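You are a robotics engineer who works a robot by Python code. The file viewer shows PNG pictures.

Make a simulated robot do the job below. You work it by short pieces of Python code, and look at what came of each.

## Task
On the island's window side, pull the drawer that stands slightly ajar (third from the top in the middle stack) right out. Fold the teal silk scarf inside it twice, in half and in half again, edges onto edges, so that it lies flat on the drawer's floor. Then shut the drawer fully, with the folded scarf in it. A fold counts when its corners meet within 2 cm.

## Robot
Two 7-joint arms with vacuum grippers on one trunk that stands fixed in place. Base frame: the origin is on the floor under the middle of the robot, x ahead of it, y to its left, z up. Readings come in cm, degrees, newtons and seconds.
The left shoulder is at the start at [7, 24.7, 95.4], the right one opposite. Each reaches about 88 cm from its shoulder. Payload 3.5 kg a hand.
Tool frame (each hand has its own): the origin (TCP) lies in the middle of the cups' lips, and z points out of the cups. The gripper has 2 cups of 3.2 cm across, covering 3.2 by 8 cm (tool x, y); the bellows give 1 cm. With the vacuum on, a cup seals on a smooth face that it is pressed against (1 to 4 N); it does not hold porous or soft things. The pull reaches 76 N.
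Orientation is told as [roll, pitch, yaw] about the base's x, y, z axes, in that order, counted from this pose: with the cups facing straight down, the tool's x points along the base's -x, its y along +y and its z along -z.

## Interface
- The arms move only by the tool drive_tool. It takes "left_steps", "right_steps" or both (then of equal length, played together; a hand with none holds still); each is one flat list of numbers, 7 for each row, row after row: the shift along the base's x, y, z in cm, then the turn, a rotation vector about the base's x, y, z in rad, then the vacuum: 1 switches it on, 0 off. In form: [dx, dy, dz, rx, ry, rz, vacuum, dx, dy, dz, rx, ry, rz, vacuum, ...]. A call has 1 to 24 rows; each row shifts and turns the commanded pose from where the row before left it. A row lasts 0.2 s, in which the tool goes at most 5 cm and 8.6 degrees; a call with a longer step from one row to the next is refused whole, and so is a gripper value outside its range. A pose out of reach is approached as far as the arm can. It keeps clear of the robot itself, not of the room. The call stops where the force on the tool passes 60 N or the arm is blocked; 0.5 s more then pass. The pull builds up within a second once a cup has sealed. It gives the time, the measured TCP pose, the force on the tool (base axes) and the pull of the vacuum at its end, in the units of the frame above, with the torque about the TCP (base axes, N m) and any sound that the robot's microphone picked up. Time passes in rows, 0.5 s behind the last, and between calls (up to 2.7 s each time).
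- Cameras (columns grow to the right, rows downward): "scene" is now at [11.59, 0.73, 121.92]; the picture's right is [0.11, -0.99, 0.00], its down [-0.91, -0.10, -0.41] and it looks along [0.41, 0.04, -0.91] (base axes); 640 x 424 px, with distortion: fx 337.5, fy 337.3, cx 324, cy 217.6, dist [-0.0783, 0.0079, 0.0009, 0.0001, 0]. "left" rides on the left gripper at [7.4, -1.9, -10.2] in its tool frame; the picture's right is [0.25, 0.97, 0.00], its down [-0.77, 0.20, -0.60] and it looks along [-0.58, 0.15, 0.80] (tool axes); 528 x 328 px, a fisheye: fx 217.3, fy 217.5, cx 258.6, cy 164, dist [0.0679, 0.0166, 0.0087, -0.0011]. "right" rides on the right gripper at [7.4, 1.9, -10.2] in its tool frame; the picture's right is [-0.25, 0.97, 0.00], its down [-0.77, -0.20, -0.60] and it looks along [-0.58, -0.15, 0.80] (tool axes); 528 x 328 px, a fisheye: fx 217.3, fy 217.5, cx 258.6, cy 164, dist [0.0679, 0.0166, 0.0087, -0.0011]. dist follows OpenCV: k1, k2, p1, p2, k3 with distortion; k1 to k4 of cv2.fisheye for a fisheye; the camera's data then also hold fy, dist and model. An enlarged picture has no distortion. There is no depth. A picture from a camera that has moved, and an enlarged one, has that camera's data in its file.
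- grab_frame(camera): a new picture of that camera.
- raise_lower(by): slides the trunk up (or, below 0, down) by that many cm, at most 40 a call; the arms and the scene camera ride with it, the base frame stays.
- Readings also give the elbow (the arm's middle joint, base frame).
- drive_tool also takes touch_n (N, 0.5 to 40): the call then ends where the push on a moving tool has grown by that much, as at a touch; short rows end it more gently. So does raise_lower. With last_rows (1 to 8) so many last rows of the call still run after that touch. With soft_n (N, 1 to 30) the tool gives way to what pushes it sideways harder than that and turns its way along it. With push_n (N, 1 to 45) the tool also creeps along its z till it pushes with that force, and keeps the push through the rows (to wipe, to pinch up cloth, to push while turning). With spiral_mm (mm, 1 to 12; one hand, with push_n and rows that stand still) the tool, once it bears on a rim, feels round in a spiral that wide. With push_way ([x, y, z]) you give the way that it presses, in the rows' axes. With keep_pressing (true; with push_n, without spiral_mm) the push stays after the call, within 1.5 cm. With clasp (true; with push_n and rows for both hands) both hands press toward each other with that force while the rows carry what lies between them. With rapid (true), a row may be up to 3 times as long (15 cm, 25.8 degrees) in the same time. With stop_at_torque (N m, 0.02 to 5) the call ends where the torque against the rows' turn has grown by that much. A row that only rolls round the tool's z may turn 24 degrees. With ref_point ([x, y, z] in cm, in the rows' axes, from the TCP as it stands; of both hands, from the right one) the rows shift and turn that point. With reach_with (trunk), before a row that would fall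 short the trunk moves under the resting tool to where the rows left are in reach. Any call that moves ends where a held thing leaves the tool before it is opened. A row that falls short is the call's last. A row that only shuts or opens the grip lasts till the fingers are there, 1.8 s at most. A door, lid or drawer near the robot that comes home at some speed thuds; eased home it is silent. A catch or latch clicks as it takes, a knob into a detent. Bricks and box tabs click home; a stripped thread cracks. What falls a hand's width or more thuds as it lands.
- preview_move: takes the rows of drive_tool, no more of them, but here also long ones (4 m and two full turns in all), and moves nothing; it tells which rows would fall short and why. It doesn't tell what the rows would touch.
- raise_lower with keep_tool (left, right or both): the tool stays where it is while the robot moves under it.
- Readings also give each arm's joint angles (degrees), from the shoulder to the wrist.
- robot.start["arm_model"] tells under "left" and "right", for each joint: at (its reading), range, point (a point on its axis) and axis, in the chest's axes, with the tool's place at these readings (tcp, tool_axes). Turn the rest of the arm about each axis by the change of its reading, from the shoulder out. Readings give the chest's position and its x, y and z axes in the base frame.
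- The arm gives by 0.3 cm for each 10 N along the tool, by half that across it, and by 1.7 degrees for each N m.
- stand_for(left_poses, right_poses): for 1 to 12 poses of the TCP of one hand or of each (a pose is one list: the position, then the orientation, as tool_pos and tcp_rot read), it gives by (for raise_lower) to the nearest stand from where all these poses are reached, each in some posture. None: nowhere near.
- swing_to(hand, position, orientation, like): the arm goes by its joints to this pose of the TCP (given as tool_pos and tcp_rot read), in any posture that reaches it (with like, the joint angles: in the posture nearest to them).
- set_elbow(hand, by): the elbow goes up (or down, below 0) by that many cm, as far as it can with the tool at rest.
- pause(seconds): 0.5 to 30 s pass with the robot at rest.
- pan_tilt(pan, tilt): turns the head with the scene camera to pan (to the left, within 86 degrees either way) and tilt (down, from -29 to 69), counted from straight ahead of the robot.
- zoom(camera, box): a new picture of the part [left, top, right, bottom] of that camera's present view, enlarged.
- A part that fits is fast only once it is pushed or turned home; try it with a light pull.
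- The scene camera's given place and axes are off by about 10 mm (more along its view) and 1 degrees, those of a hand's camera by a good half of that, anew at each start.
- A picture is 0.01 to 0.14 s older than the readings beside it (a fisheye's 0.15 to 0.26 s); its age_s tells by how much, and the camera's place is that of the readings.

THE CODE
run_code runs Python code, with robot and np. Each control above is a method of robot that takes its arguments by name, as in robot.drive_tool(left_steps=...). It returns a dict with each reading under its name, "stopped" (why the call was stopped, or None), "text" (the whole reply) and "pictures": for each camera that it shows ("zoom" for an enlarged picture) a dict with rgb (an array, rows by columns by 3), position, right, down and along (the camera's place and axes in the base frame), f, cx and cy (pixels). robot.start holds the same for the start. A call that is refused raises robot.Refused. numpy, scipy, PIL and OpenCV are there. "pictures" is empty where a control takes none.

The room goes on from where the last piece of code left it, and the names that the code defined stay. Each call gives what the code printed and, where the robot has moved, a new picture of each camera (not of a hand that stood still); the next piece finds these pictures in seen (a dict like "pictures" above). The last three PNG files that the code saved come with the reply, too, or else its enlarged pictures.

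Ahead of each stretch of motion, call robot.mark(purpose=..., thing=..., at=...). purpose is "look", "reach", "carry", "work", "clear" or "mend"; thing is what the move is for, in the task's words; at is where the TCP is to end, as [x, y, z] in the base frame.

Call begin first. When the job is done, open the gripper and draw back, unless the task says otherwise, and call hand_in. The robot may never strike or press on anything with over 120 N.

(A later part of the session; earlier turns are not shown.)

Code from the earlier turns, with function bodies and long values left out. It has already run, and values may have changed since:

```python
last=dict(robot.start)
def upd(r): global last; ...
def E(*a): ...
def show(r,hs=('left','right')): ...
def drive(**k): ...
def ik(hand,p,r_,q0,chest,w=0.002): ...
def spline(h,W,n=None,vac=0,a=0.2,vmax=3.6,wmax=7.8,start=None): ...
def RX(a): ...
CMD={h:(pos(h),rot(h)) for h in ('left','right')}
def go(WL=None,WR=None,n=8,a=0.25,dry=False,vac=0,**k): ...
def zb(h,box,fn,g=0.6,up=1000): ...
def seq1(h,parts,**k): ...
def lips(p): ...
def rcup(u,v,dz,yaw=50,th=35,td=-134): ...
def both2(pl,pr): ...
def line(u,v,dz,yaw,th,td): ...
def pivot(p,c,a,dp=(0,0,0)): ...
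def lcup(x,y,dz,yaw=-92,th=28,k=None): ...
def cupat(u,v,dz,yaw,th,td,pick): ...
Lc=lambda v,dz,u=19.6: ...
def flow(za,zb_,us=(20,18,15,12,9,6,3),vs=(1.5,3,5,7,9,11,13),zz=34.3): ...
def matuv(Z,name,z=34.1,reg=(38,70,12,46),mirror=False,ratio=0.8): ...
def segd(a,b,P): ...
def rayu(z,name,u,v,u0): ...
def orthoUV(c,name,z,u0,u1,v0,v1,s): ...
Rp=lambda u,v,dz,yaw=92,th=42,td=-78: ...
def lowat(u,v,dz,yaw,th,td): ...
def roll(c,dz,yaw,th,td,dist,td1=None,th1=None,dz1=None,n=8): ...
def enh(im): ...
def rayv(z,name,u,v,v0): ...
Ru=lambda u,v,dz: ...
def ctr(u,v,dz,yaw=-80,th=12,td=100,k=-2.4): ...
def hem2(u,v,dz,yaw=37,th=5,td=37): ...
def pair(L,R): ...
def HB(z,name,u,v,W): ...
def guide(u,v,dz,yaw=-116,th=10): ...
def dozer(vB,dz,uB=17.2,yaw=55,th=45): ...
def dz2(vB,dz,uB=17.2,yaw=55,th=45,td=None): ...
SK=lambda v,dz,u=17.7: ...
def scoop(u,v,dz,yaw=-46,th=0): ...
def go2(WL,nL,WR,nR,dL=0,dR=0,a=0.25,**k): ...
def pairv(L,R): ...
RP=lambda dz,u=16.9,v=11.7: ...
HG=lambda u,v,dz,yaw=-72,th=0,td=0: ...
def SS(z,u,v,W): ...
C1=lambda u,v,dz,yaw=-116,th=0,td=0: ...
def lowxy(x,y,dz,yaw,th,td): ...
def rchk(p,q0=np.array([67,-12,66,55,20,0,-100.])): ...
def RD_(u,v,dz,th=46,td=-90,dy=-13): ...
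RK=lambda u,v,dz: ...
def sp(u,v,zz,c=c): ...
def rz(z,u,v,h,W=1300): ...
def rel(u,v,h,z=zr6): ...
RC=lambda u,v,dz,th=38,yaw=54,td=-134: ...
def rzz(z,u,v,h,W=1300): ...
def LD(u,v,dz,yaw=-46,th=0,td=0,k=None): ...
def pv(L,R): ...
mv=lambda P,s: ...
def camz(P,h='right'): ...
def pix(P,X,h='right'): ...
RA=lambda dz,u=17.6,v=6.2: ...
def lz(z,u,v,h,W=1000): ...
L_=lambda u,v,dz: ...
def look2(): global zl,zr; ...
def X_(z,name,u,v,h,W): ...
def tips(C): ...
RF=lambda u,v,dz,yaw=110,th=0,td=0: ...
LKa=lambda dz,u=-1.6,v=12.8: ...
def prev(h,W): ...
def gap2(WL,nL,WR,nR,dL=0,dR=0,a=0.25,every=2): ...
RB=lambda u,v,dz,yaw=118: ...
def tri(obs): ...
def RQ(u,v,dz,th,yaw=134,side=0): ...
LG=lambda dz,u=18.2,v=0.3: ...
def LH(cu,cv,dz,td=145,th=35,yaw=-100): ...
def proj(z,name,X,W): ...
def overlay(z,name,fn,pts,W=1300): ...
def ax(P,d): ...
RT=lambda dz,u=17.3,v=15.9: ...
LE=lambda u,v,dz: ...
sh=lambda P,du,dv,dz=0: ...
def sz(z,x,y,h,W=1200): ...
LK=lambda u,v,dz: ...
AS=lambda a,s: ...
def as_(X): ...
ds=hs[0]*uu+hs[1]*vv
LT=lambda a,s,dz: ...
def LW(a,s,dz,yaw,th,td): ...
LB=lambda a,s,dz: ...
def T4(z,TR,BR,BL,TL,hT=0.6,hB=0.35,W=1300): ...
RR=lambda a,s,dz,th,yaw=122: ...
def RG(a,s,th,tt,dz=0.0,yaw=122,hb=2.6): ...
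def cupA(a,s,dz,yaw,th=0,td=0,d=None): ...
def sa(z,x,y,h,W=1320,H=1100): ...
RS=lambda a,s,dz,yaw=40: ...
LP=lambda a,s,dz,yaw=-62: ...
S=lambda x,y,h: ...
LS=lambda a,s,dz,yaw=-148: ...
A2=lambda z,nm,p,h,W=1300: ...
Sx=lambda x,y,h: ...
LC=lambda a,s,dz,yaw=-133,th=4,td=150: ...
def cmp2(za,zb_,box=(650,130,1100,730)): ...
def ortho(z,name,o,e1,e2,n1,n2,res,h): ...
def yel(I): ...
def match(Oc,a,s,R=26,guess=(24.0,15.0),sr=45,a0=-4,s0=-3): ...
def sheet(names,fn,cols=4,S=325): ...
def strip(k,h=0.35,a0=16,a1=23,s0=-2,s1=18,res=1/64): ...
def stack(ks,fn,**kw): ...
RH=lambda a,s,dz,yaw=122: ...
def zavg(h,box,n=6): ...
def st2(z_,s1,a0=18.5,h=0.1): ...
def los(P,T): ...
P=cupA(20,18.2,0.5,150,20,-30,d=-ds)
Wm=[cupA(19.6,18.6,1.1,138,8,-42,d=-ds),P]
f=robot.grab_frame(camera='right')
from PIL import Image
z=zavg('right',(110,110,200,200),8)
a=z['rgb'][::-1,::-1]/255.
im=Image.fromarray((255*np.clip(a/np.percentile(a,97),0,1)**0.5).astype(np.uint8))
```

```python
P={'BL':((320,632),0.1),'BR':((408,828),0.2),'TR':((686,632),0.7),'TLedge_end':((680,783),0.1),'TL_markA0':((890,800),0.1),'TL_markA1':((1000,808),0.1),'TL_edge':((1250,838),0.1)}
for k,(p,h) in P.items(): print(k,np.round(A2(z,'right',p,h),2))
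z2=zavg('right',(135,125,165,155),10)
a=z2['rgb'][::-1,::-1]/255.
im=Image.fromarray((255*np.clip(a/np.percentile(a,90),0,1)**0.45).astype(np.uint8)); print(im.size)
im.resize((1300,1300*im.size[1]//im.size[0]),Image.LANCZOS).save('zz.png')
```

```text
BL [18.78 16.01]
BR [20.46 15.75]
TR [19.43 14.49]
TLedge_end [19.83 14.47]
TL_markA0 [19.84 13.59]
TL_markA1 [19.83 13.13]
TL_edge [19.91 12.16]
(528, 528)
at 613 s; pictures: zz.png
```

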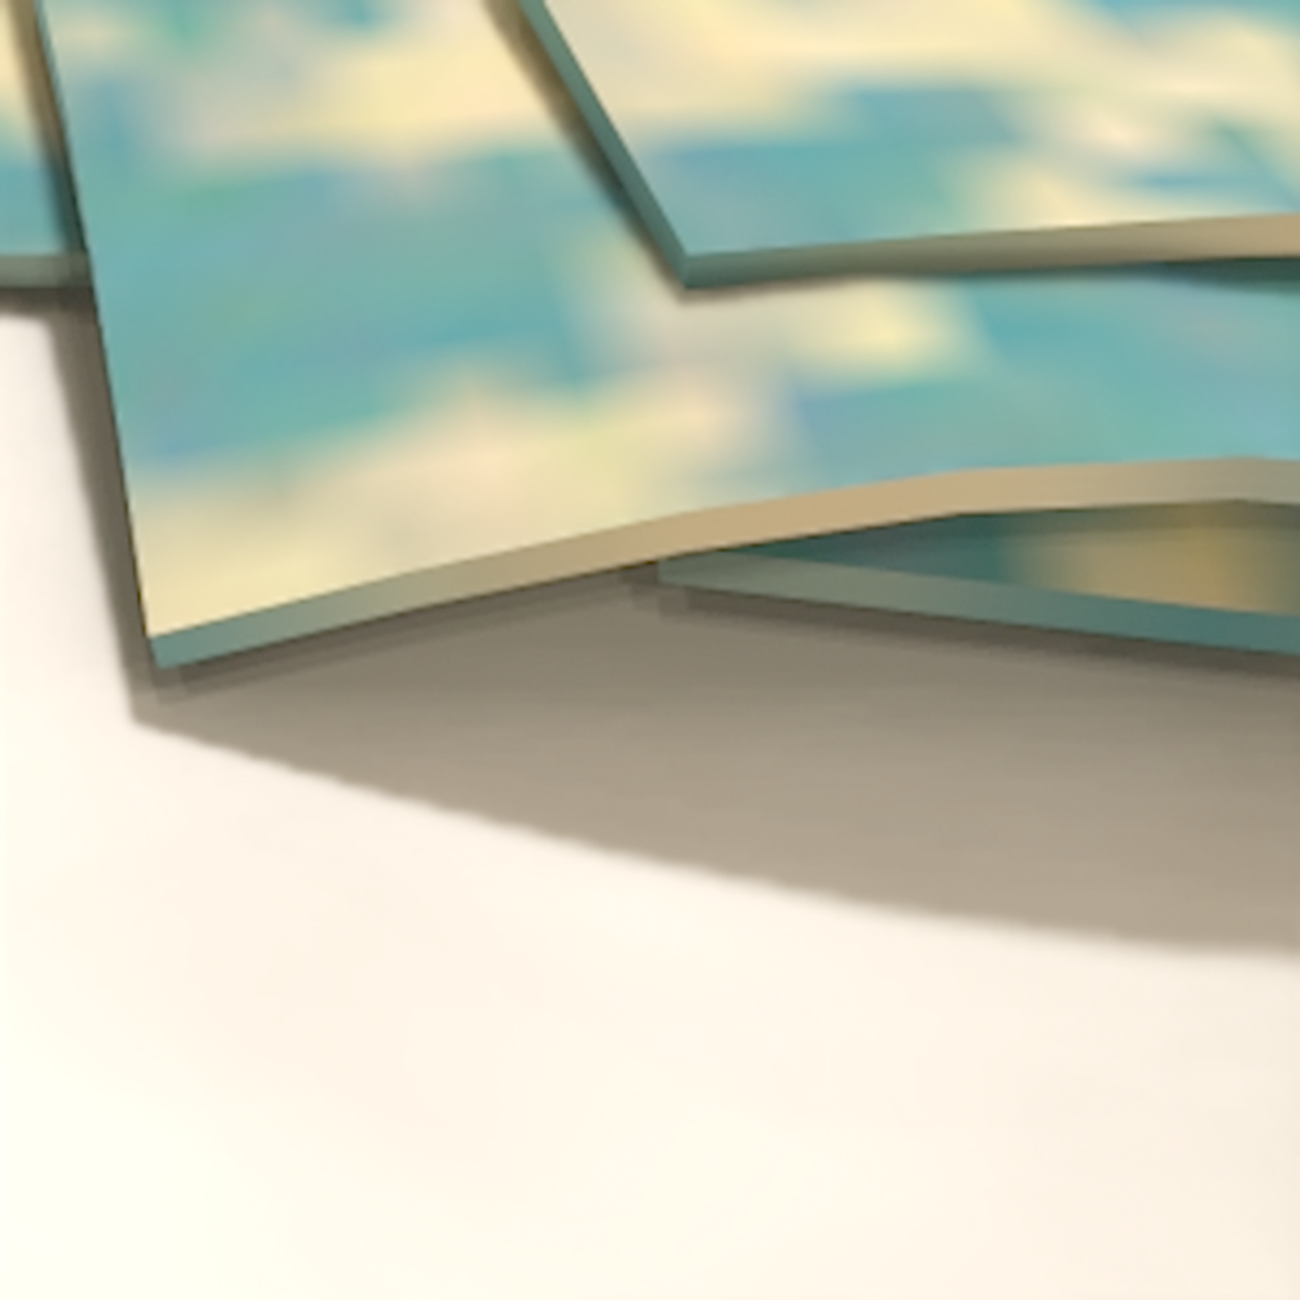

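```python
for h in (0.05,0.1,0.2):
    TL=np.array(A2(z2,'right',(660,570),h)); BLp=np.array(A2(z,'right',(322,636),h))
    print(h,TL.round(2),BLp.round(2),np.linalg.norm(TL-BLp).round(2))
TL=np.r_[A2(z2,'right',(660,570),0.1),0.1]; BLp=np.r_[A2(z,'right',(322,636),0.1),0.1]; BRp=np.r_[A2(z2,'right',(155,652),0.2),0.2]; TRp=np.r_[A2(z2,'right',(685,272),0.7),0.7]
C=dict(TL=TL,BL=BLp,BR=BRp,TR=TRp)
import itertools
for a_,b_ in itertools.combinations(C,2): print(a_,b_,np.linalg.norm(C[a_]-C[b_]).round(2))
print(C)
print(z2['position'])
```

```text
0.05 [19.81 14.5 ] [18.75 15.99] 1.83
0.1 [19.87 14.52] [18.82 16.  ] 1.81
0.2 [20.   14.56] [18.96 16.02] 1.79
TL BL 1.81
TL BR 1.38
TL TR 0.73
BL BR 1.68
BL TR 1.73
BR TR 1.7
{'TL': array([19.87, 14.52,  0.1 ]), 'BL': array([18.82, 16.  ,  0.1 ]), 'BR': array([20.48, 15.75,  0.2 ]), 'TR': array([19.45, 14.5 ,  0.7 ])}
[52.09 -1.85 41.31]
at 613 s; pictures: none, as the robot has not moved
```

```python
print({k:v for k,v in robot.start.items() if k not in ('pictures','text','arm_model')})
f=robot.grab_frame(camera='scene'); Image.fromarray(f['pictures']['scene']['rgb']).resize((1280,848)).save('s.png')
```

```text
{'stopped': None, 'time_s': 0.0, 'left_tool_pos': [37.2, 46.12, 61.05], 'left_tcp_rot': [-0.1, 0.0, 0.0], 'left_force': [-0.1, 0.0, -0.4], 'left_ft_torque': [-0.01, 0.03, -0.01], 'left_pull': 0.1, 'left_joint angles': [129.2, 26.6, -23.6, 119.9, -3.0, -4.5, -34.7], 'left_elbow': [33.15, 41.83, 112.98], 'right_tool_pos': [52.42, 5.64, 68.79], 'right_tcp_rot': [0.0, 0.0, 0.0], 'right_force': [-0.3, 0.0, -0.1], 'right_ft_torque': [-0.02, 0.01, 0.01], 'right_pull': 0.1, 'right_joint angles': [106.7, -8.5, 62.3, 77.0, 63.8, -22.7, -3.3], 'right_elbow': [40.82, -16.58, 103.98], 'trunk travel left (down, up)': [-45.0,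 39.0], 'chest position': [0.09, 0.05, 95.41], 'chest axes': [[1.0, -0.0002, -0.0002], [0.0002, 1.0, -0.0002], [0.0002, 0.0002, 1.0]], 'head pan, tilt': [6.2, 65.6]}
at 613 s; pictures: s.png
```

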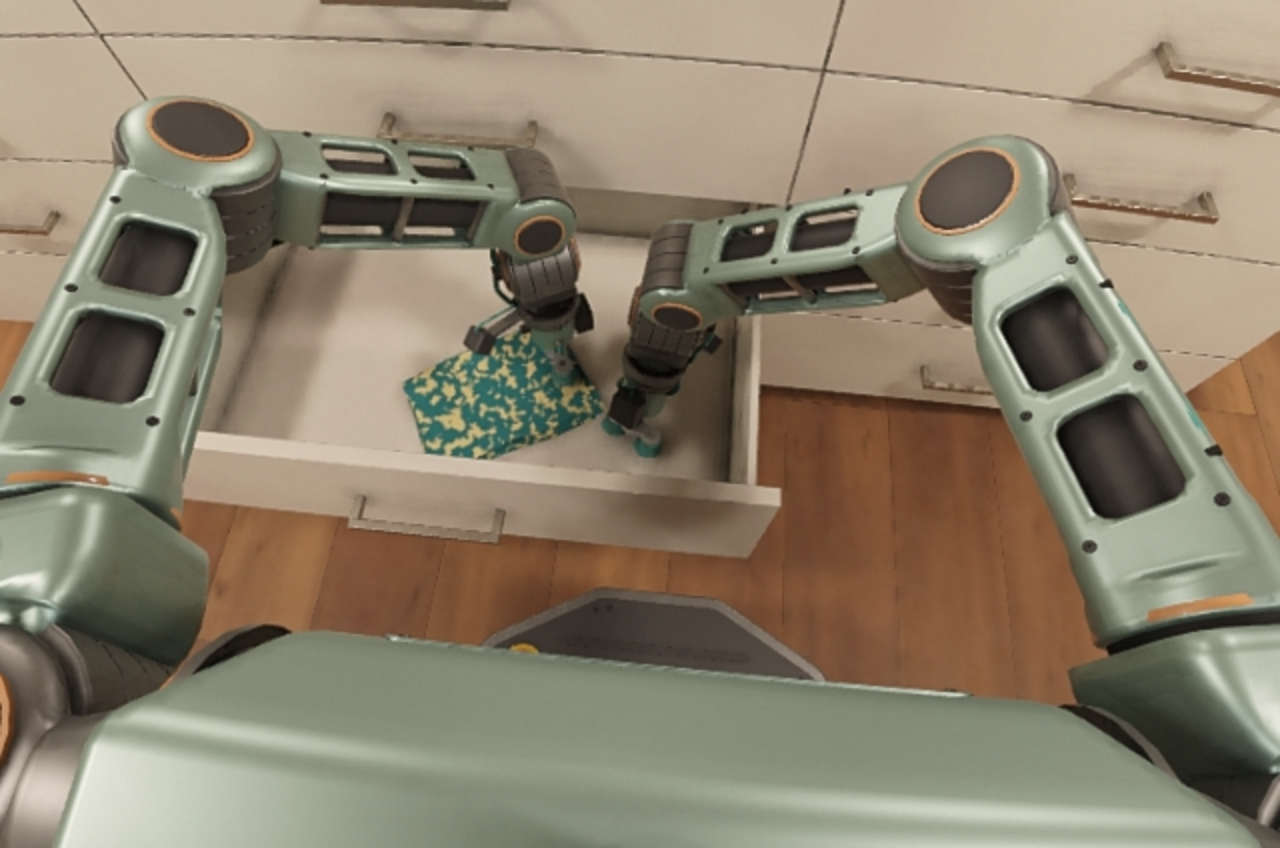

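```python
pL,rL=CMD['left']; pR,rR=CMD['right']
RP=E(0,-90,0)
WL1=[(pL+[0,0,6],rL),(np.array([48,24,55.]),E(0,-5,-45)),(np.array([36,40,62.]),E(0,-25,-15))]
WR1=[(pR+[0,0,8],rR),(np.array([43,2,52.]),E(0,-12,145)),(np.array([42,-8,62.]),E(0,0,125))]
gap2(WL1,14,WR1,14)
print(robot.stand_for(left_poses=[[27,44,46,0,-90,0],[45,44,46,0,-90,0],[67.5,44,46,0,-90,0]])['text'])
```

```text
2 [53.4 15.4 38.1] [44.1  5.3 36.3] gap 5.1 (5.5, 'h2', 15) (2.6, 'wallR', 9) lip 4.8 2.4 err 0.0 0.0
4 [53.  16.  44.8] [44.1  5.3 41.4] gap 6.0 (6.2, 'h1', 11) (2.6, 'wallR', 9) lip 11.5 7.6 err 0.0 0.0
6 [50.1 20.7 51.9] [43.6  4.2 47.4] gap 11.1 (9.0, 'h2', 11) (5.7, 'wallR', 9) lip 18.5 13.7 err 0.0 0.0
8 [46.5 26.1 56.6] [42.9  1.5 52.9] gap 18.6 (10.7, 'front', 1) (6.3, 'front', 0) lip 23.1 19.3 err 0.0 0.0
10 [42.1 32.1 60. ] [42.4 -2.3 57.5] gap 27.3 (9.9, 'front', 1) (8.2, 'front', 0) lip 26.3 24.1 err 0.0 0.0
12 [37.7 37.9 61.7] [42.1 -6.4 61. ] gap 36.5 (9.9, 'front', 1) (10.6, 'front', 0) lip 27.8 27.6 err 0.0 0.0
14 [36. 40. 62.] [42. -8. 62.] gap 40.1 (10.0, 'front', 1) (11.4, 'front', 0) lip 28.0 28.7 err 0.1 0.0
every row is in reach
by: -10.0
at 613 s; pictures: scene
```

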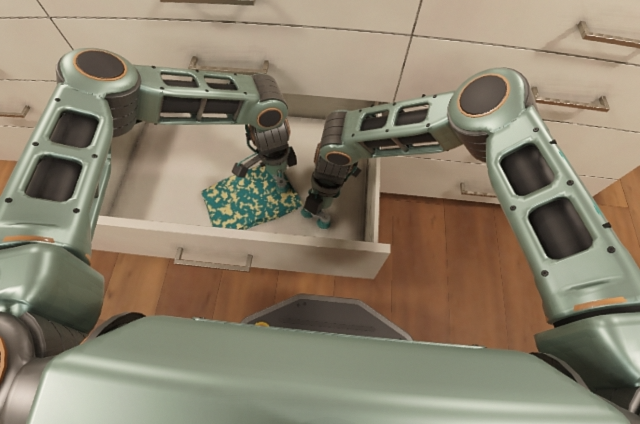

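```python
def rows_path(W,start,step=4.0,ang=8):
    rows=[]; p,r_=start
    for q,s in W:
        rv=(s*r_.inv()).as_rotvec(); m=int(max(1,np.ceil(max(np.linalg.norm(q-p)/step,np.degrees(np.linalg.norm(rv))/ang))))
        rows+= [list((q-p)/m)+list(rv/m)+[0]]*m; p,r_=q,s
    return rows
def longrows(W,start):
    rows=[]; p,r_=start
    for q,s in W:
        rows+=list(np.array(q)-p)+list((s*r_.inv()).as_rotvec())+[0]; p,r_=np.array(q,float),s
    return rows
for nm,RP_ in (('camdown',E(0,-90,0)),('camup',RX(180)*E(0,-90,0))):
  for y in (44,50):
    for x in (27,35,45,55,67.5):
        print(nm,y,x,robot.stand_for(left_poses=[[x,y,46]+list(RP_.as_euler('xyz',degrees=True))])['text'],end=' | ')
    print()
W=WL1+[(np.array([27,44,57.]),E(0,-60,0)),(np.array([26,44,46.]),RP)]+[(np.array([x,44,46.]),RP) for x in (31,36,41,46,51,56,61,67.5)]
print(robot.preview_move(left_steps=longrows(W,CMD['left']))['text'])
q=np.array(last['left_joint angles'])
for ch_ in ([0,0,80.67],[0,0,95.4]):
  q=np.array(last['left_joint angles'])
  for p_,r_ in W:
    q,e=ik('left',p_,r_,q,np.array(ch_)); print(ch_[2],p_,round(e,2),q.round())
```

```text
camdown 44 27 by: 0.0 | camdown 44 35 by: 0.0 | camdown 44 45 by: 0.0 | camdown 44 55 by: 0.0 | camdown 44 67.5 by: -10.0 | 
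camdown 50 27 by: 0.0 | camdown 50 35 by: 0.0 | camdown 50 45 by: 0.0 | camdown 50 55 by: 0.0 | camdown 50 67.5 by: -10.0 | 
camup 44 27 by: 0.0 | camup 44 35 by: 0.0 | camup 44 45 by: 0.0 | camup 44 55 by: 0.0 | camup 44 67.5 by: -10.0 | 
camup 50 27 by: 0.0 | camup 50 35 by: 0.0 | camup 50 45 by: 0.0 | camup 50 55 by: 0.0 | camup 50 67.5 by: -10.0 | 
left hand would fall short: row 3, 4, 5, 6, 7, 8 (row 3: joint 4 at its end (1 is at the shoulder); short by 1.1 cm and 2.0 degrees; another posture of the arm reaches the last pose; with reach_with the robot looks for a place from which the rows are in reach)
80.67 [53.39 15.36 41.6 ] 0.0 [ 90.  22.  65.  88.  65.  -1. -85.]
80.67 [48. 24. 55.] 0.0 [105.  45.  71. 116.  73.  -4. -65.]
80.67 [36. 40. 62.] 0.13 [106.  95.  91. 144.  80.   1. -55.]
80.67 [27. 44. 57.] 2.33 [  88.  141.   52.  144.    2.    6. -118.]
80.67 [26. 44. 46.] 0.0 [ 114.  147.    9.  120.  -29.  -25. -144.]
80.67 [31. 44. 46.] 0.0 [ 121.  145.    8.  119.  -26.  -19. -144.]
80.67 [36. 44. 46.] 0.0 [ 130.  143.    6.  118.  -24.  -13. -144.]
80.67 [41. 44. 46.] 0.0 [ 139.  142.    4.  115.  -21.   -8. -144.]
80.67 [46. 44. 46.] 0.0 [ 149.  141.    1.  110.  -18.   -5. -144.]
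80.67 [51. 44. 46.] 0.0 [ 159.  141.   -2.  105.  -15.   -2. -143.]
80.67 [56. 44. 46.] 0.0 [ 168.  142.   -5.   98.  -12.   -1. -144.]
80.67 [61. 44. 46.] 3.91 [ 170.  146.    0.   98.   -4.    1. -146.]
80.67 [67.5 44.  46. ] 10.32 [ 170.  144.    0.   99.   -3.    3. -144.]
95.4 [53.39 15.36 41.6 ] 0.0 [ 74.  14.  58.  68.  52.   2. -95.]
95.4 [48. 24. 55.] 0.0 [ 89.  41.  63. 106.  59.  10. -73.]
95.4 [36. 40. 62.] 0.0 [ 90.  94.  66. 135.  47.  25. -75.]
95.4 [27. 44. 57.] 0.0 [ 112.  147.   23.  130.    0.    9. -140.]
95.4 [26. 44. 46.] 0.0 [ 136.  147.  -14.   88.  -43.  -38. -136.]
95.4 [31. 44. 46.] 0.0 [ 142.  146.  -15.   87.  -40.  -33. -137.]
95.4 [36. 44. 46.] 0.0 [ 148.  145.  -16.   86.  -37.  -29. -138.]
95.4 [41. 44. 46.] 0.0 [ 155.  145.  -17.   83.  -33.  -26. -139.]
95.4 [46. 44. 46.] 0.0 [ 163.  146.  -18.   79.  -30.  -24. -139.]
95.4 [51. 44. 46.] 0.32 [ 170.  147.  -19.   74.  -26.  -22. -140.]
95.4 [56. 44. 46.] 3.85 [ 170.  147.  -12.   79.  -15.  -15. -144.]
95.4 [61. 44. 46.] 7.95 [ 170.  147.   -9.   83.  -10.  -10. -146.]
95.4 [67.5 44.  46. ] 13.72 [ 170.  147.   -6.   86.   -6.   -5. -147.]
at 613 s; pictures: scene
```

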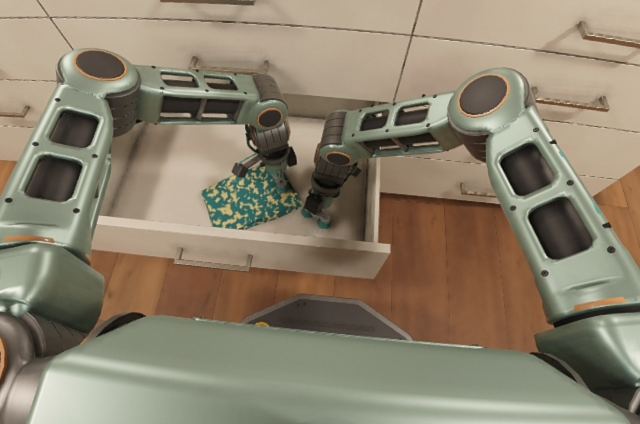

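```python
import warnings; warnings.filterwarnings('ignore')
def prev_shift(W,up,start):
    W2=[(np.array(p,float)-[0,0,up],r_) for p,r_ in W]
    return robot.preview_move(left_steps=longrows(W2,start))['text']
for up in (10,15,20):
  for y in (44,50):
    for pit in (-90,-75,-60):
        RP_=E(0,pit,0)
        W=[(np.array([48,24,58.]),E(0,-5,-45)),(np.array([37,y-6,60.]),E(0,-25,-15)),(np.array([27,y,55.]),E(0,max(pit,-60),0)),(np.array([26,y,46.]),RP_)]+[(np.array([x,y,46.]),RP_) for x in (31,36,41,46,51,56,61,67.5)]
        print(up,y,pit,prev_shift(W,up,CMD['left'])[:260])
```

```text
10 44 -90 left hand would fall short: row 10, 11, 12 (row 10: joint 1, 2 at its end (1 is at the shoulder); short by 2.3 cm and 0.0 degrees; another posture of the arm reaches the last pose; with reach_with the robot looks for a place from which the rows are in reach)
10 44 -75 left hand would fall short: row 10, 11, 12 (row 10: joint 1, 2 at its end (1 is at the shoulder); short by 0.6 cm and 0.0 degrees; another posture of the arm reaches the last pose; with reach_with the robot looks for a place from which the rows are in reach)
10 44 -60 left hand would fall short: row 10, 11, 12 (row 10: joint 1 at its end (1 is at the shoulder); short by 1.7 cm and 0.0 degrees; another posture of the arm reaches the last pose; with reach_with the robot looks for a place from which the rows are in reach)
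10 50 -90 left hand would fall short: row 10, 11, 12 (row 10: joint 1, 2 at its end (1 is at the shoulder); short by 2.6 cm and 0.0 degrees; another posture of the arm reaches the last pose; with reach_with the robot looks for a place from which the rows are in reach)
10 50 -75 left hand would fall short: row 10, 11, 12 (row 10: joint 1 at its end (1 is at the shoulder); short by 1.0 cm and 0.0 degrees; another posture of the arm reaches the last pose; with reach_with the robot looks for a place from which the rows are in reach)
10 50 -60 left hand would fall short: row 10, 11, 12 (row 10: joint 1 at its end (1 is at the shoulder); short by 1.8 cm and 0.0 degrees; another posture of the arm reaches the last pose; with reach_with the robot looks for a place from which the rows are in reach)
15 44 -90 every row is in reach
15 44 -75 every row is in reach
15 44 -60 every row is in reach
15 50 -90 left hand would fall short: row 12 (row 12: joint 3 at its end (1 is at the shoulder); short by 0.3 cm and 0.0 degrees; another posture of the arm reaches the last pose; with reach_with the robot looks for a place from which the rows are in reach)
15 50 -75 every row is in reach
15 50 -60 every row is in reach
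20 44 -90 left hand would fall short: row 12 (row 12: joint 3 at its end (1 is at the shoulder); short by 4.4 cm and 0.0 degrees; the last pose is in reach with the trunk moved by -10.0 cm; with reach_with the robot looks for a place from which the rows are in reach)
20 44 -75 every row is in reach
20 44 -60 every row is in reach
20 50 -90 left hand would fall short: row 11, 12 (row 11: joint 3 at its end (1 is at the shoulder); short by 2.4 cm and 0.0 degrees; the last pose is in reach with the trunk moved by -15.0 cm; with reach_with the robot looks for a place from which the rows are in reach
20 50 -75 left hand would fall short: row 12 (row 12: joint 3 at its end (1 is at the shoulder); short by 0.5 cm and 0.0 degrees; the last pose is in reach with the trunk moved by -10.0 cm; with reach_with the robot looks for a place from which the rows are in reach)
20 50 -60 every row is in reach
at 613 s; pictures: scene
```

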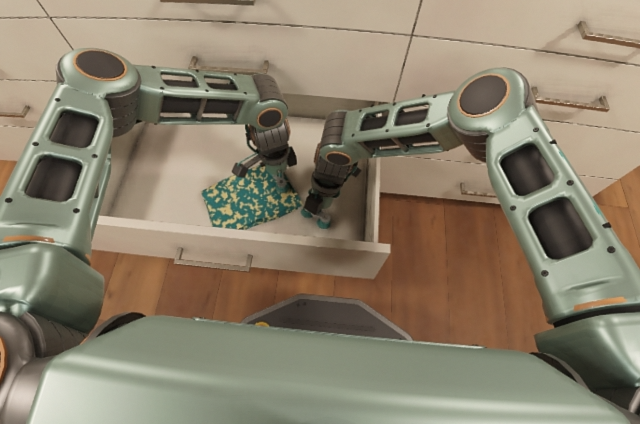

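```python
robot.mark(purpose='clear',thing='teal silk scarf',at=[53.4,15.4,50.6])
r=upd(robot.raise_lower(by=15)); show(r)
CMD['left']=(CMD['left'][0]+[0,0,15],CMD['left'][1]); CMD['right']=(CMD['right'][0]+[0,0,15],CMD['right'][1])
print(CMD['left'][0],CMD['right'][0])
```

```text
t 615.3 stopped None chest [0.02, 0.04, 95.69] []
  left [53.25, 15.25, 50.32] [-0.3, 0.1, -62.4] F [0.1, 0.3, -0.8] T [0.0, 0.01, 0.03] pull 0.0 q [83.3, 19.5, 62.4, 81.5, 59.7, 1.8, -89.2] el [41.19, 33.92, 90.03]
  right [44.08, 5.1, 49.17] [0.0, -20.3, 149.7] F [-0.3, -0.4, 0.7] T [-0.04, -0.02, 0.0] pull 0.1 q [85.3, -6.4, 49.5, 73.7, 41.1, -24.3, -153.4] el [42.13, -18.47, 90.69]
[53.39 15.36 50.6 ] [44.08  5.33 49.45]
at 615 s; pictures: scene, right, left
```

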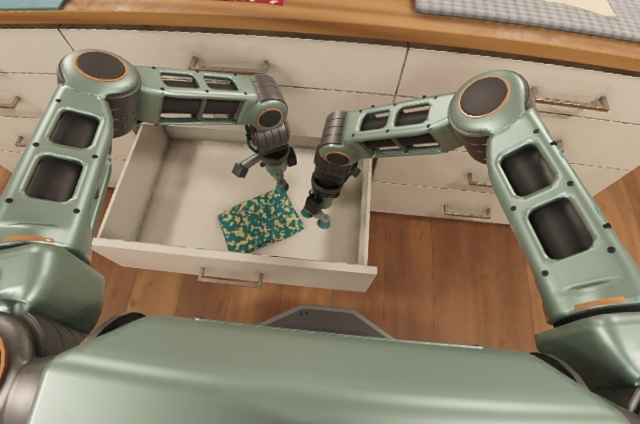

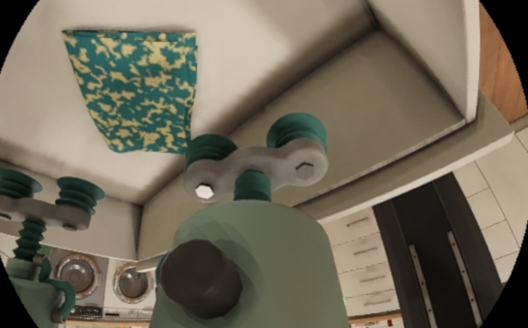

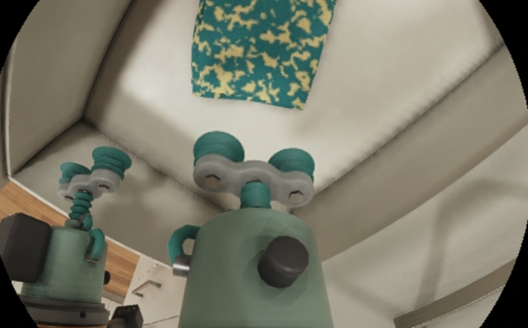

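```python
def zsave(cam,box,fn,flip=False,n=4,W=1200,g=0.7):
    z=zavg(cam,box,n); a=z['rgb']/255.
    if flip: a=a[::-1,::-1]
    im=Image.fromarray((255*np.clip(a/np.percentile(a,99),0,1)**g).astype(np.uint8)); im.resize((W,W*im.size[1]//im.size[0]),Image.LANCZOS).save(fn); return z
zS=zsave('scene',(205,180,320,260),'a.png')
zR=zsave('right',(50,15,215,165),'b.png',True)
zL=zsave('left',(175,0,350,120),'c.png',True)
```

```text
at 615 s; pictures: a.png, b.png, c.png
```

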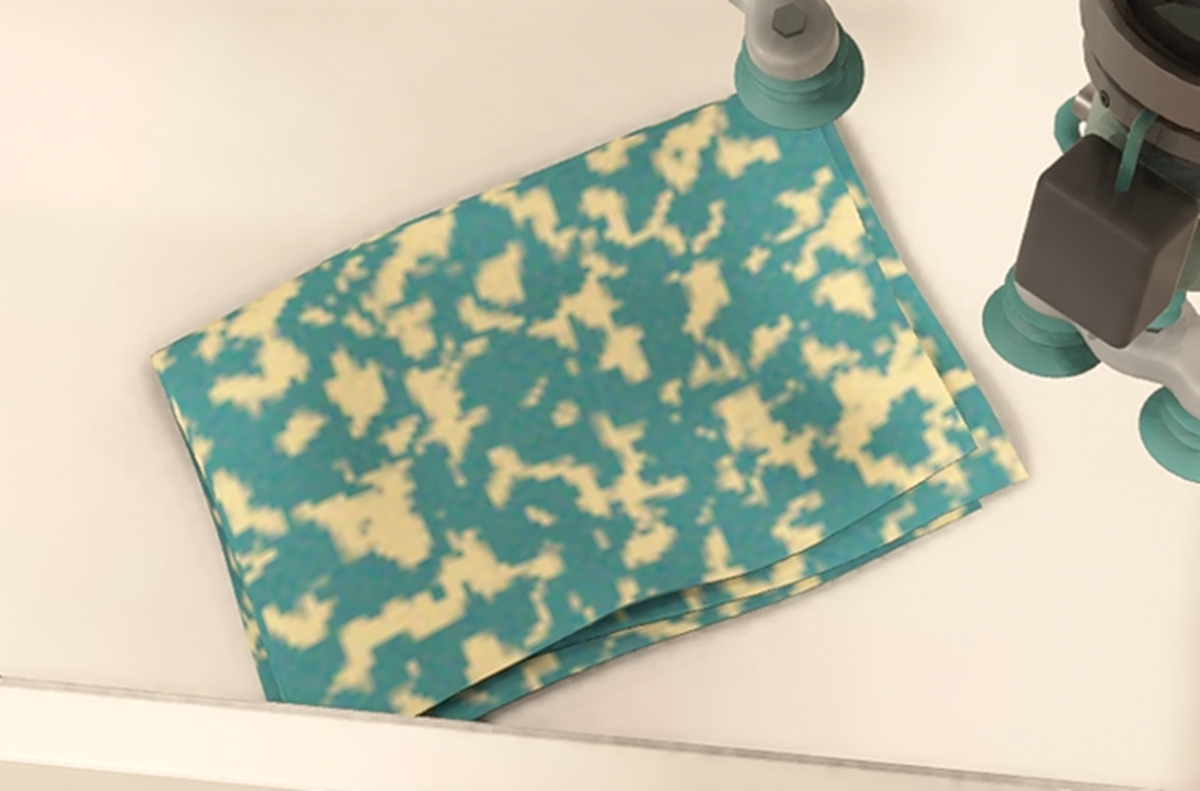

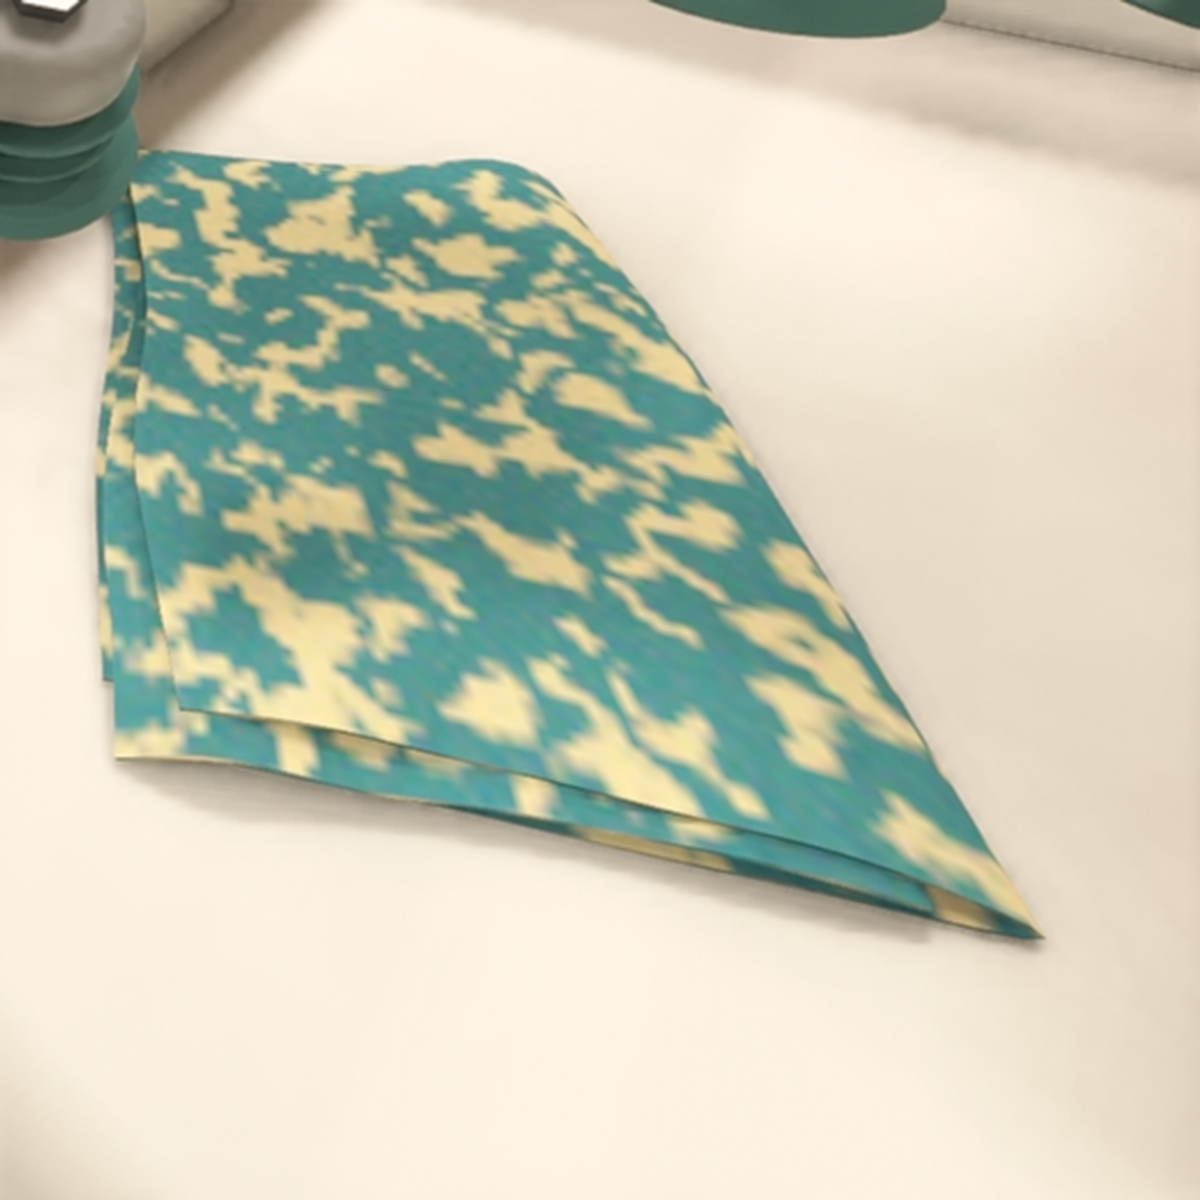

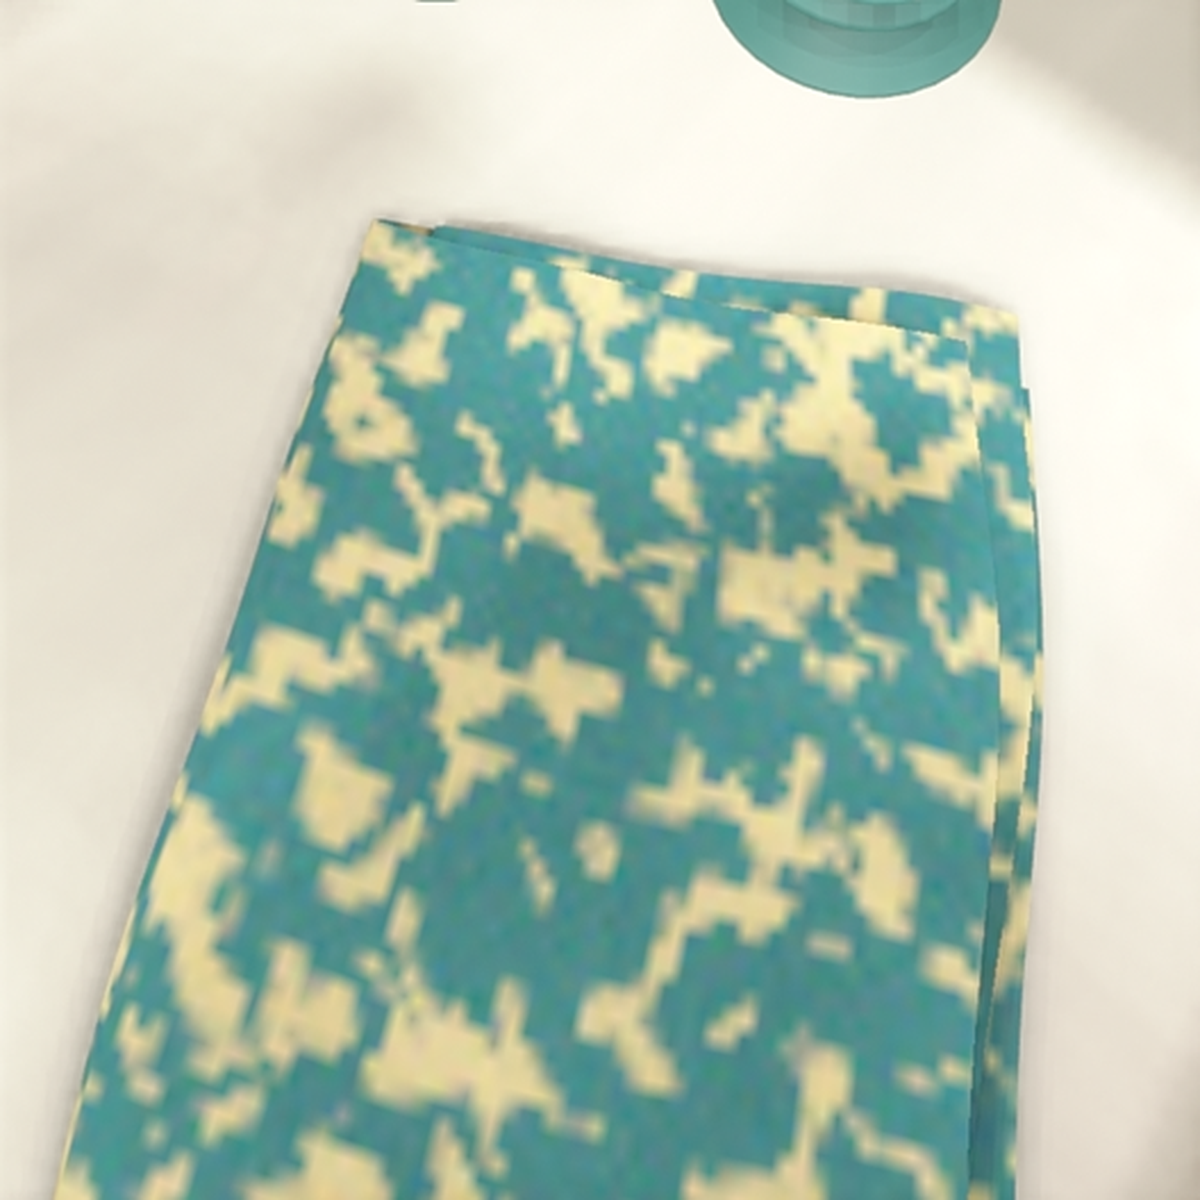

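```python
RP=E(0,-90,0)
WL2=[(np.array([48,24,57.]),E(0,-5,-45)),(np.array([37,38,59.5]),E(0,-28,-15)),(np.array([27.5,44,54.5]),E(0,-62,0)),(np.array([27,44,46.]),RP)]
WR2=[(np.array([44,3,56.]),E(0,-14,145)),(np.array([42,-6,62.]),E(0,0,130))]
rows=np.reshape(spline('left',WL2,n=22,a=0.2,start=CMD['left']),(-1,7)); print(np.linalg.norm(rows[:,:3],axis=1).max(),np.degrees(np.linalg.norm(rows[:,3:6],axis=1)).max())
gap2(WL2,22,WR2,10,a=0.2)
ext=list(rows.ravel())+longrows([(np.array([x,44,46.]),RP) for x in (50,67.5)],WL2[-1])
print(robot.preview_move(left_steps=ext)['text'])
```

```text
3.7125644672765086 7.956103722985652
2 [52.8 16.5 51.7] [44.1  4.8 51.8] gap 6.3 (5.9, 'h1', 14) (7.4, 'front', 0) lip 18.4 18.0 err 0.0 0.0
4 [50.8 19.8 54.6] [44.   3.1 55.8] gap 10.5 (8.1, 'top', 11) (8.6, 'front', 0) lip 21.3 22.2 err 0.0 0.0
6 [47.5 24.7 57.2] [43.6  0.4 58.8] gap 17.9 (11.8, 'front', 1) (10.0, 'front', 0) lip 23.8 25.3 err 0.0 0.0
8 [43.4 30.5 58.6] [42.6 -3.6 61.2] gap 26.9 (9.6, 'front', 1) (11.1, 'front', 0) lip 24.9 27.8 err 0.0 0.0
10 [39.1 36.  59.4] [42. -6. 62.] gap 34.5 (8.0, 'front', 1) (11.5, 'front', 0) lip 25.5 28.7 err 0.0 0.0
12 [34.8 39.7 59.2] [42. -6. 62.] gap 38.7 (7.1, 'front', 1) (11.5, 'front', 0) lip 25.0 28.7 err 0.0 0.0
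14 [30.1 42.7 57.3] [42. -6. 62.] gap 42.8 (5.3, 'front', 0) (11.5, 'front', 0) lip 22.8 28.7 err 0.0 0.0
16 [27.5 44.  54.5] [42. -6. 62.] gap 45.4 (4.4, 'front', 0) (11.5, 'front', 0) lip 19.8 28.7 err 0.0 0.0
18 [27.1 44.  50.7] [42. -6. 62.] gap 45.7 (3.8, 'front', 1) (11.5, 'front', 0) lip 15.8 28.7 err 0.0 0.0
20 [27.  44.  47.2] [42. -6. 62.] gap 44.7 (4.0, 'front', 1) (11.5, 'front', 0) lip 12.3 28.7 err 0.0 0.0
22 [27. 44. 46.] [42. -6. 62.] gap 44.3 (4.0, 'front', 0) (11.5, 'front', 0) lip 11.1 28.7 err 0.0 0.0
every row is in reach
every row is in reach
at 615 s; pictures: scene
```

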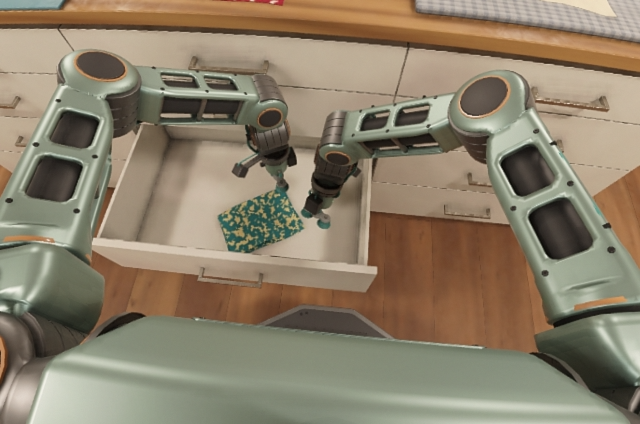

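```python
robot.mark(purpose='reach',thing='drawer',at=[27,44,46])
r=go2(WL2,22,WR2,10,a=0.2)
print(r['text'][:300])
```

```text
t 620.7 stopped None chest [0.02, 0.09, 95.43] []
  left [26.98, 43.88, 45.64] [65.5, -89.8, -65.6] F [-0.6, -0.5, -0.3] T [0.01, -0.01, 0.02] pull 0.1 q [-22.8, 48.6, 118.0, 77.3, -82.9, -16.9, -116.3] el [-1.77, 49.56, 71.28]
  right [42.01, -6.32, 61.92] [0.1, -0.2, 129.8] F [0.3, -0.8, 0.4] T [0.01, 0.0, -0.03] pull 0.1 q [105.3, 8.9, 55.7, 113.1, 55.0, -2.4, -119.6] el [41.86, -27.72, 103.25]
time_s: 620.7
left_tool_pos: [26.98, 43.88, 45.64]
left_tcp_rot: [65.5, -89.8, -65.6]
left_force: [-0.6, -0.5, -0.3]
left_ft_torque: [0.01, -0.01, 0.02]
left_pull: 0.1
left_joint angles: [-22.8, 48.6, 118.0, 77.3, -82.9, -16.9, -116.3]
left_elbow: [-1.77, 49.56, 71.28]
right_tool_pos: [42.01, -6.32,
at 621 s; pictures: scene, right, left
```

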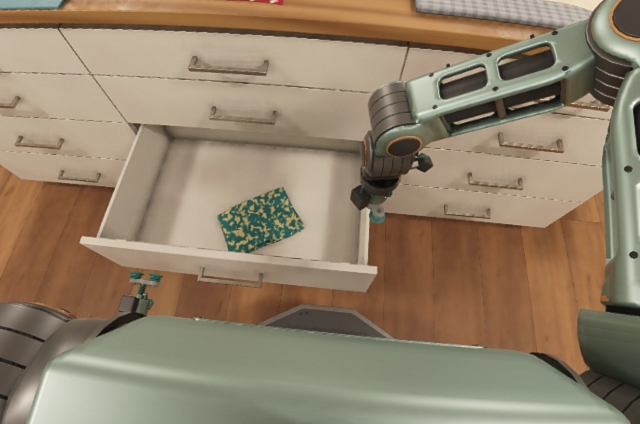

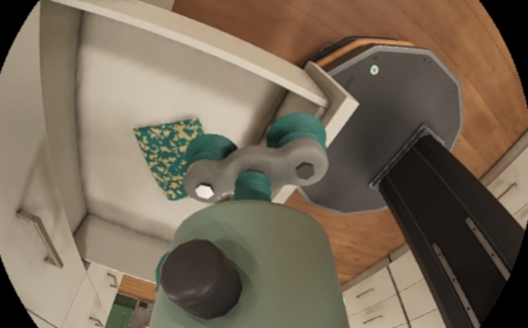

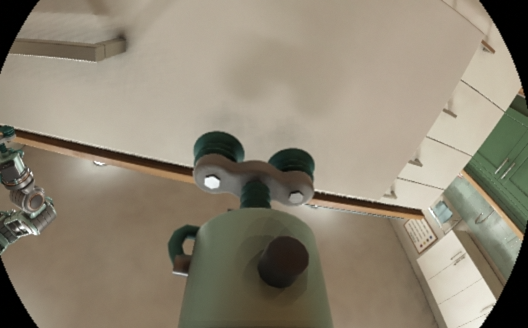

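```python
zR0=zsave('right',(175,100,220,145),'b.png',True,n=6,W=1000)
zS0=zsave('scene',(205,180,320,260),'a.png')
st=np.array([0.3,0.6,0.7,0.7,0.7,0.7,0.7,0.9,1.3,1.7,2.0,2.1,2.1,2.0,1.6,1.1,0.6,0.2]); print(st.sum()+27)
rows=[v for s in st for v in (s,0,0,0,0,0,0)]
print(robot.preview_move(left_steps=rows+[10,0,0,0,0,0,0,10.8,0,0,0,0,0,0])['text'])
```

```text
47.0
every row is in reach
at 621 s; pictures: scene, b.png, a.png
```

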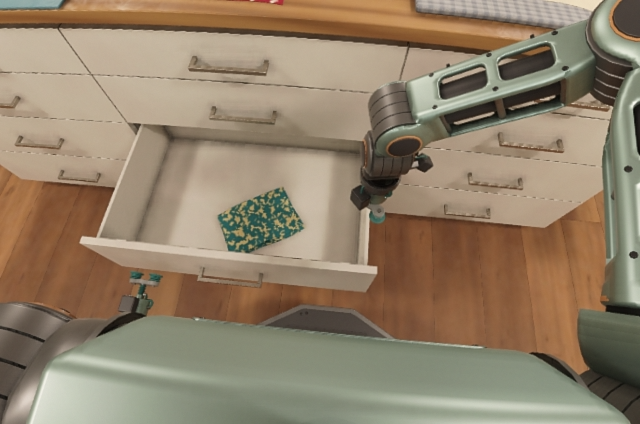

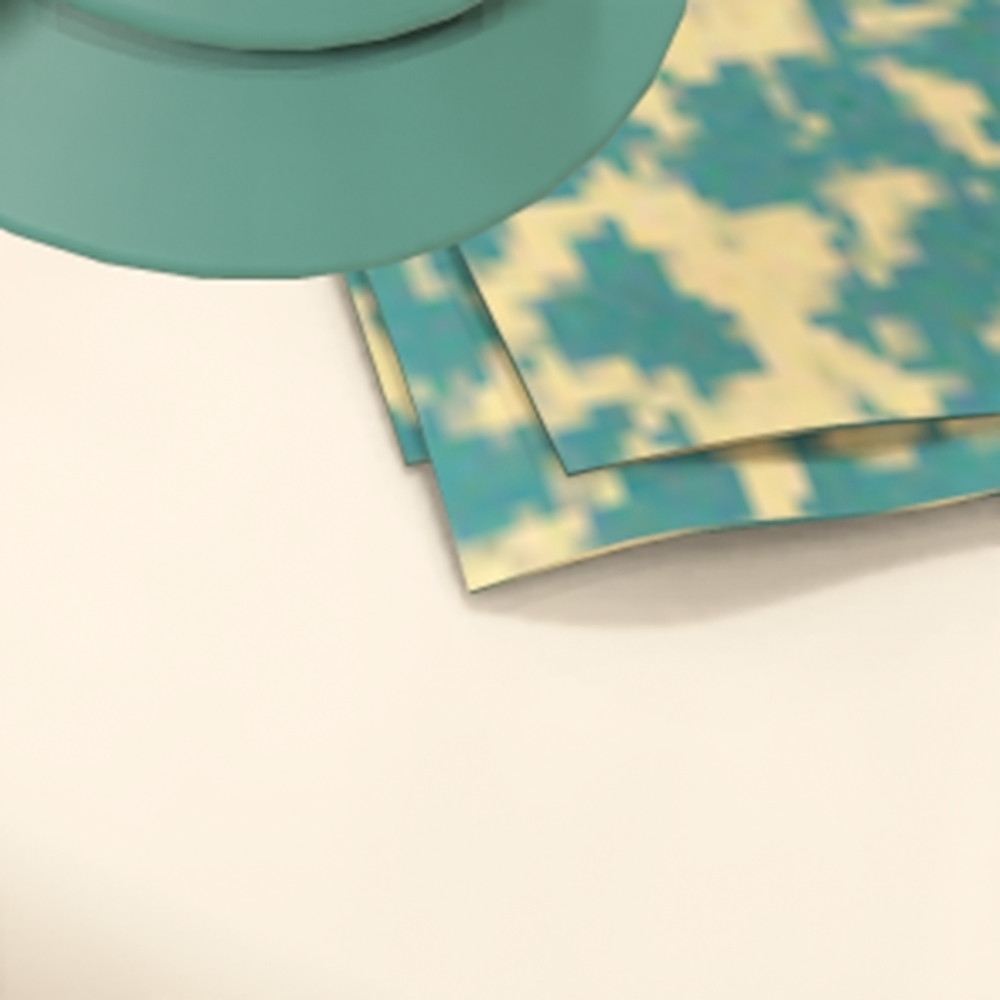

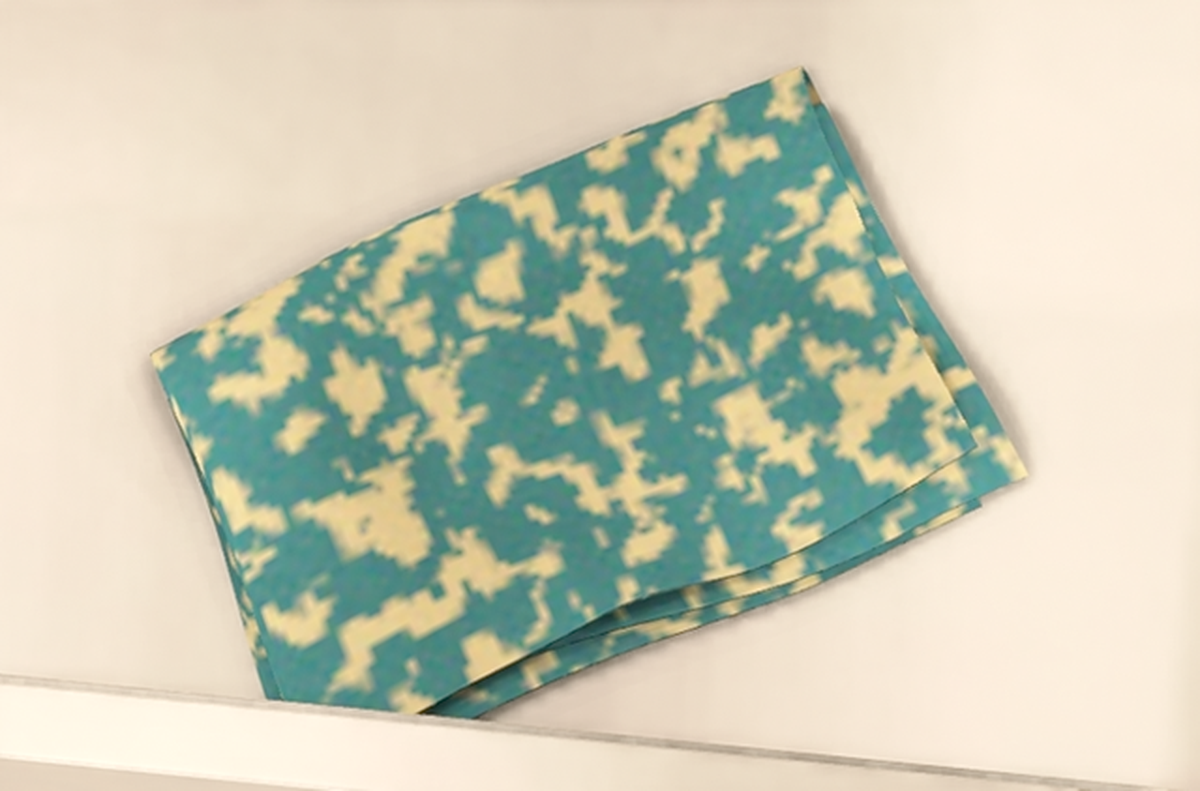

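```python
robot.mark(purpose='work',thing='drawer',at=[66.6,44,46])
r=drive(left_steps=rows)
CMD['left']=(np.array([47,44,46.]),RP)
zR1=zsave('right',(95,90,215,215),'b.png',True,n=4,W=1000)
```

```text
t 624.8 stopped None chest [0.1, 0.06, 95.36] []
  left [46.6, 43.93, 45.65] [79.9, -89.9, -80.2] F [-4.3, 0.2, 0.5] T [-0.01, -0.03, -0.04] pull 0.1 q [-1.3, 45.5, 122.8, 71.0, -59.7, -10.9, -118.2] el [8.07, 48.43, 68.41]
at 625 s; pictures: scene, left, b.png
```

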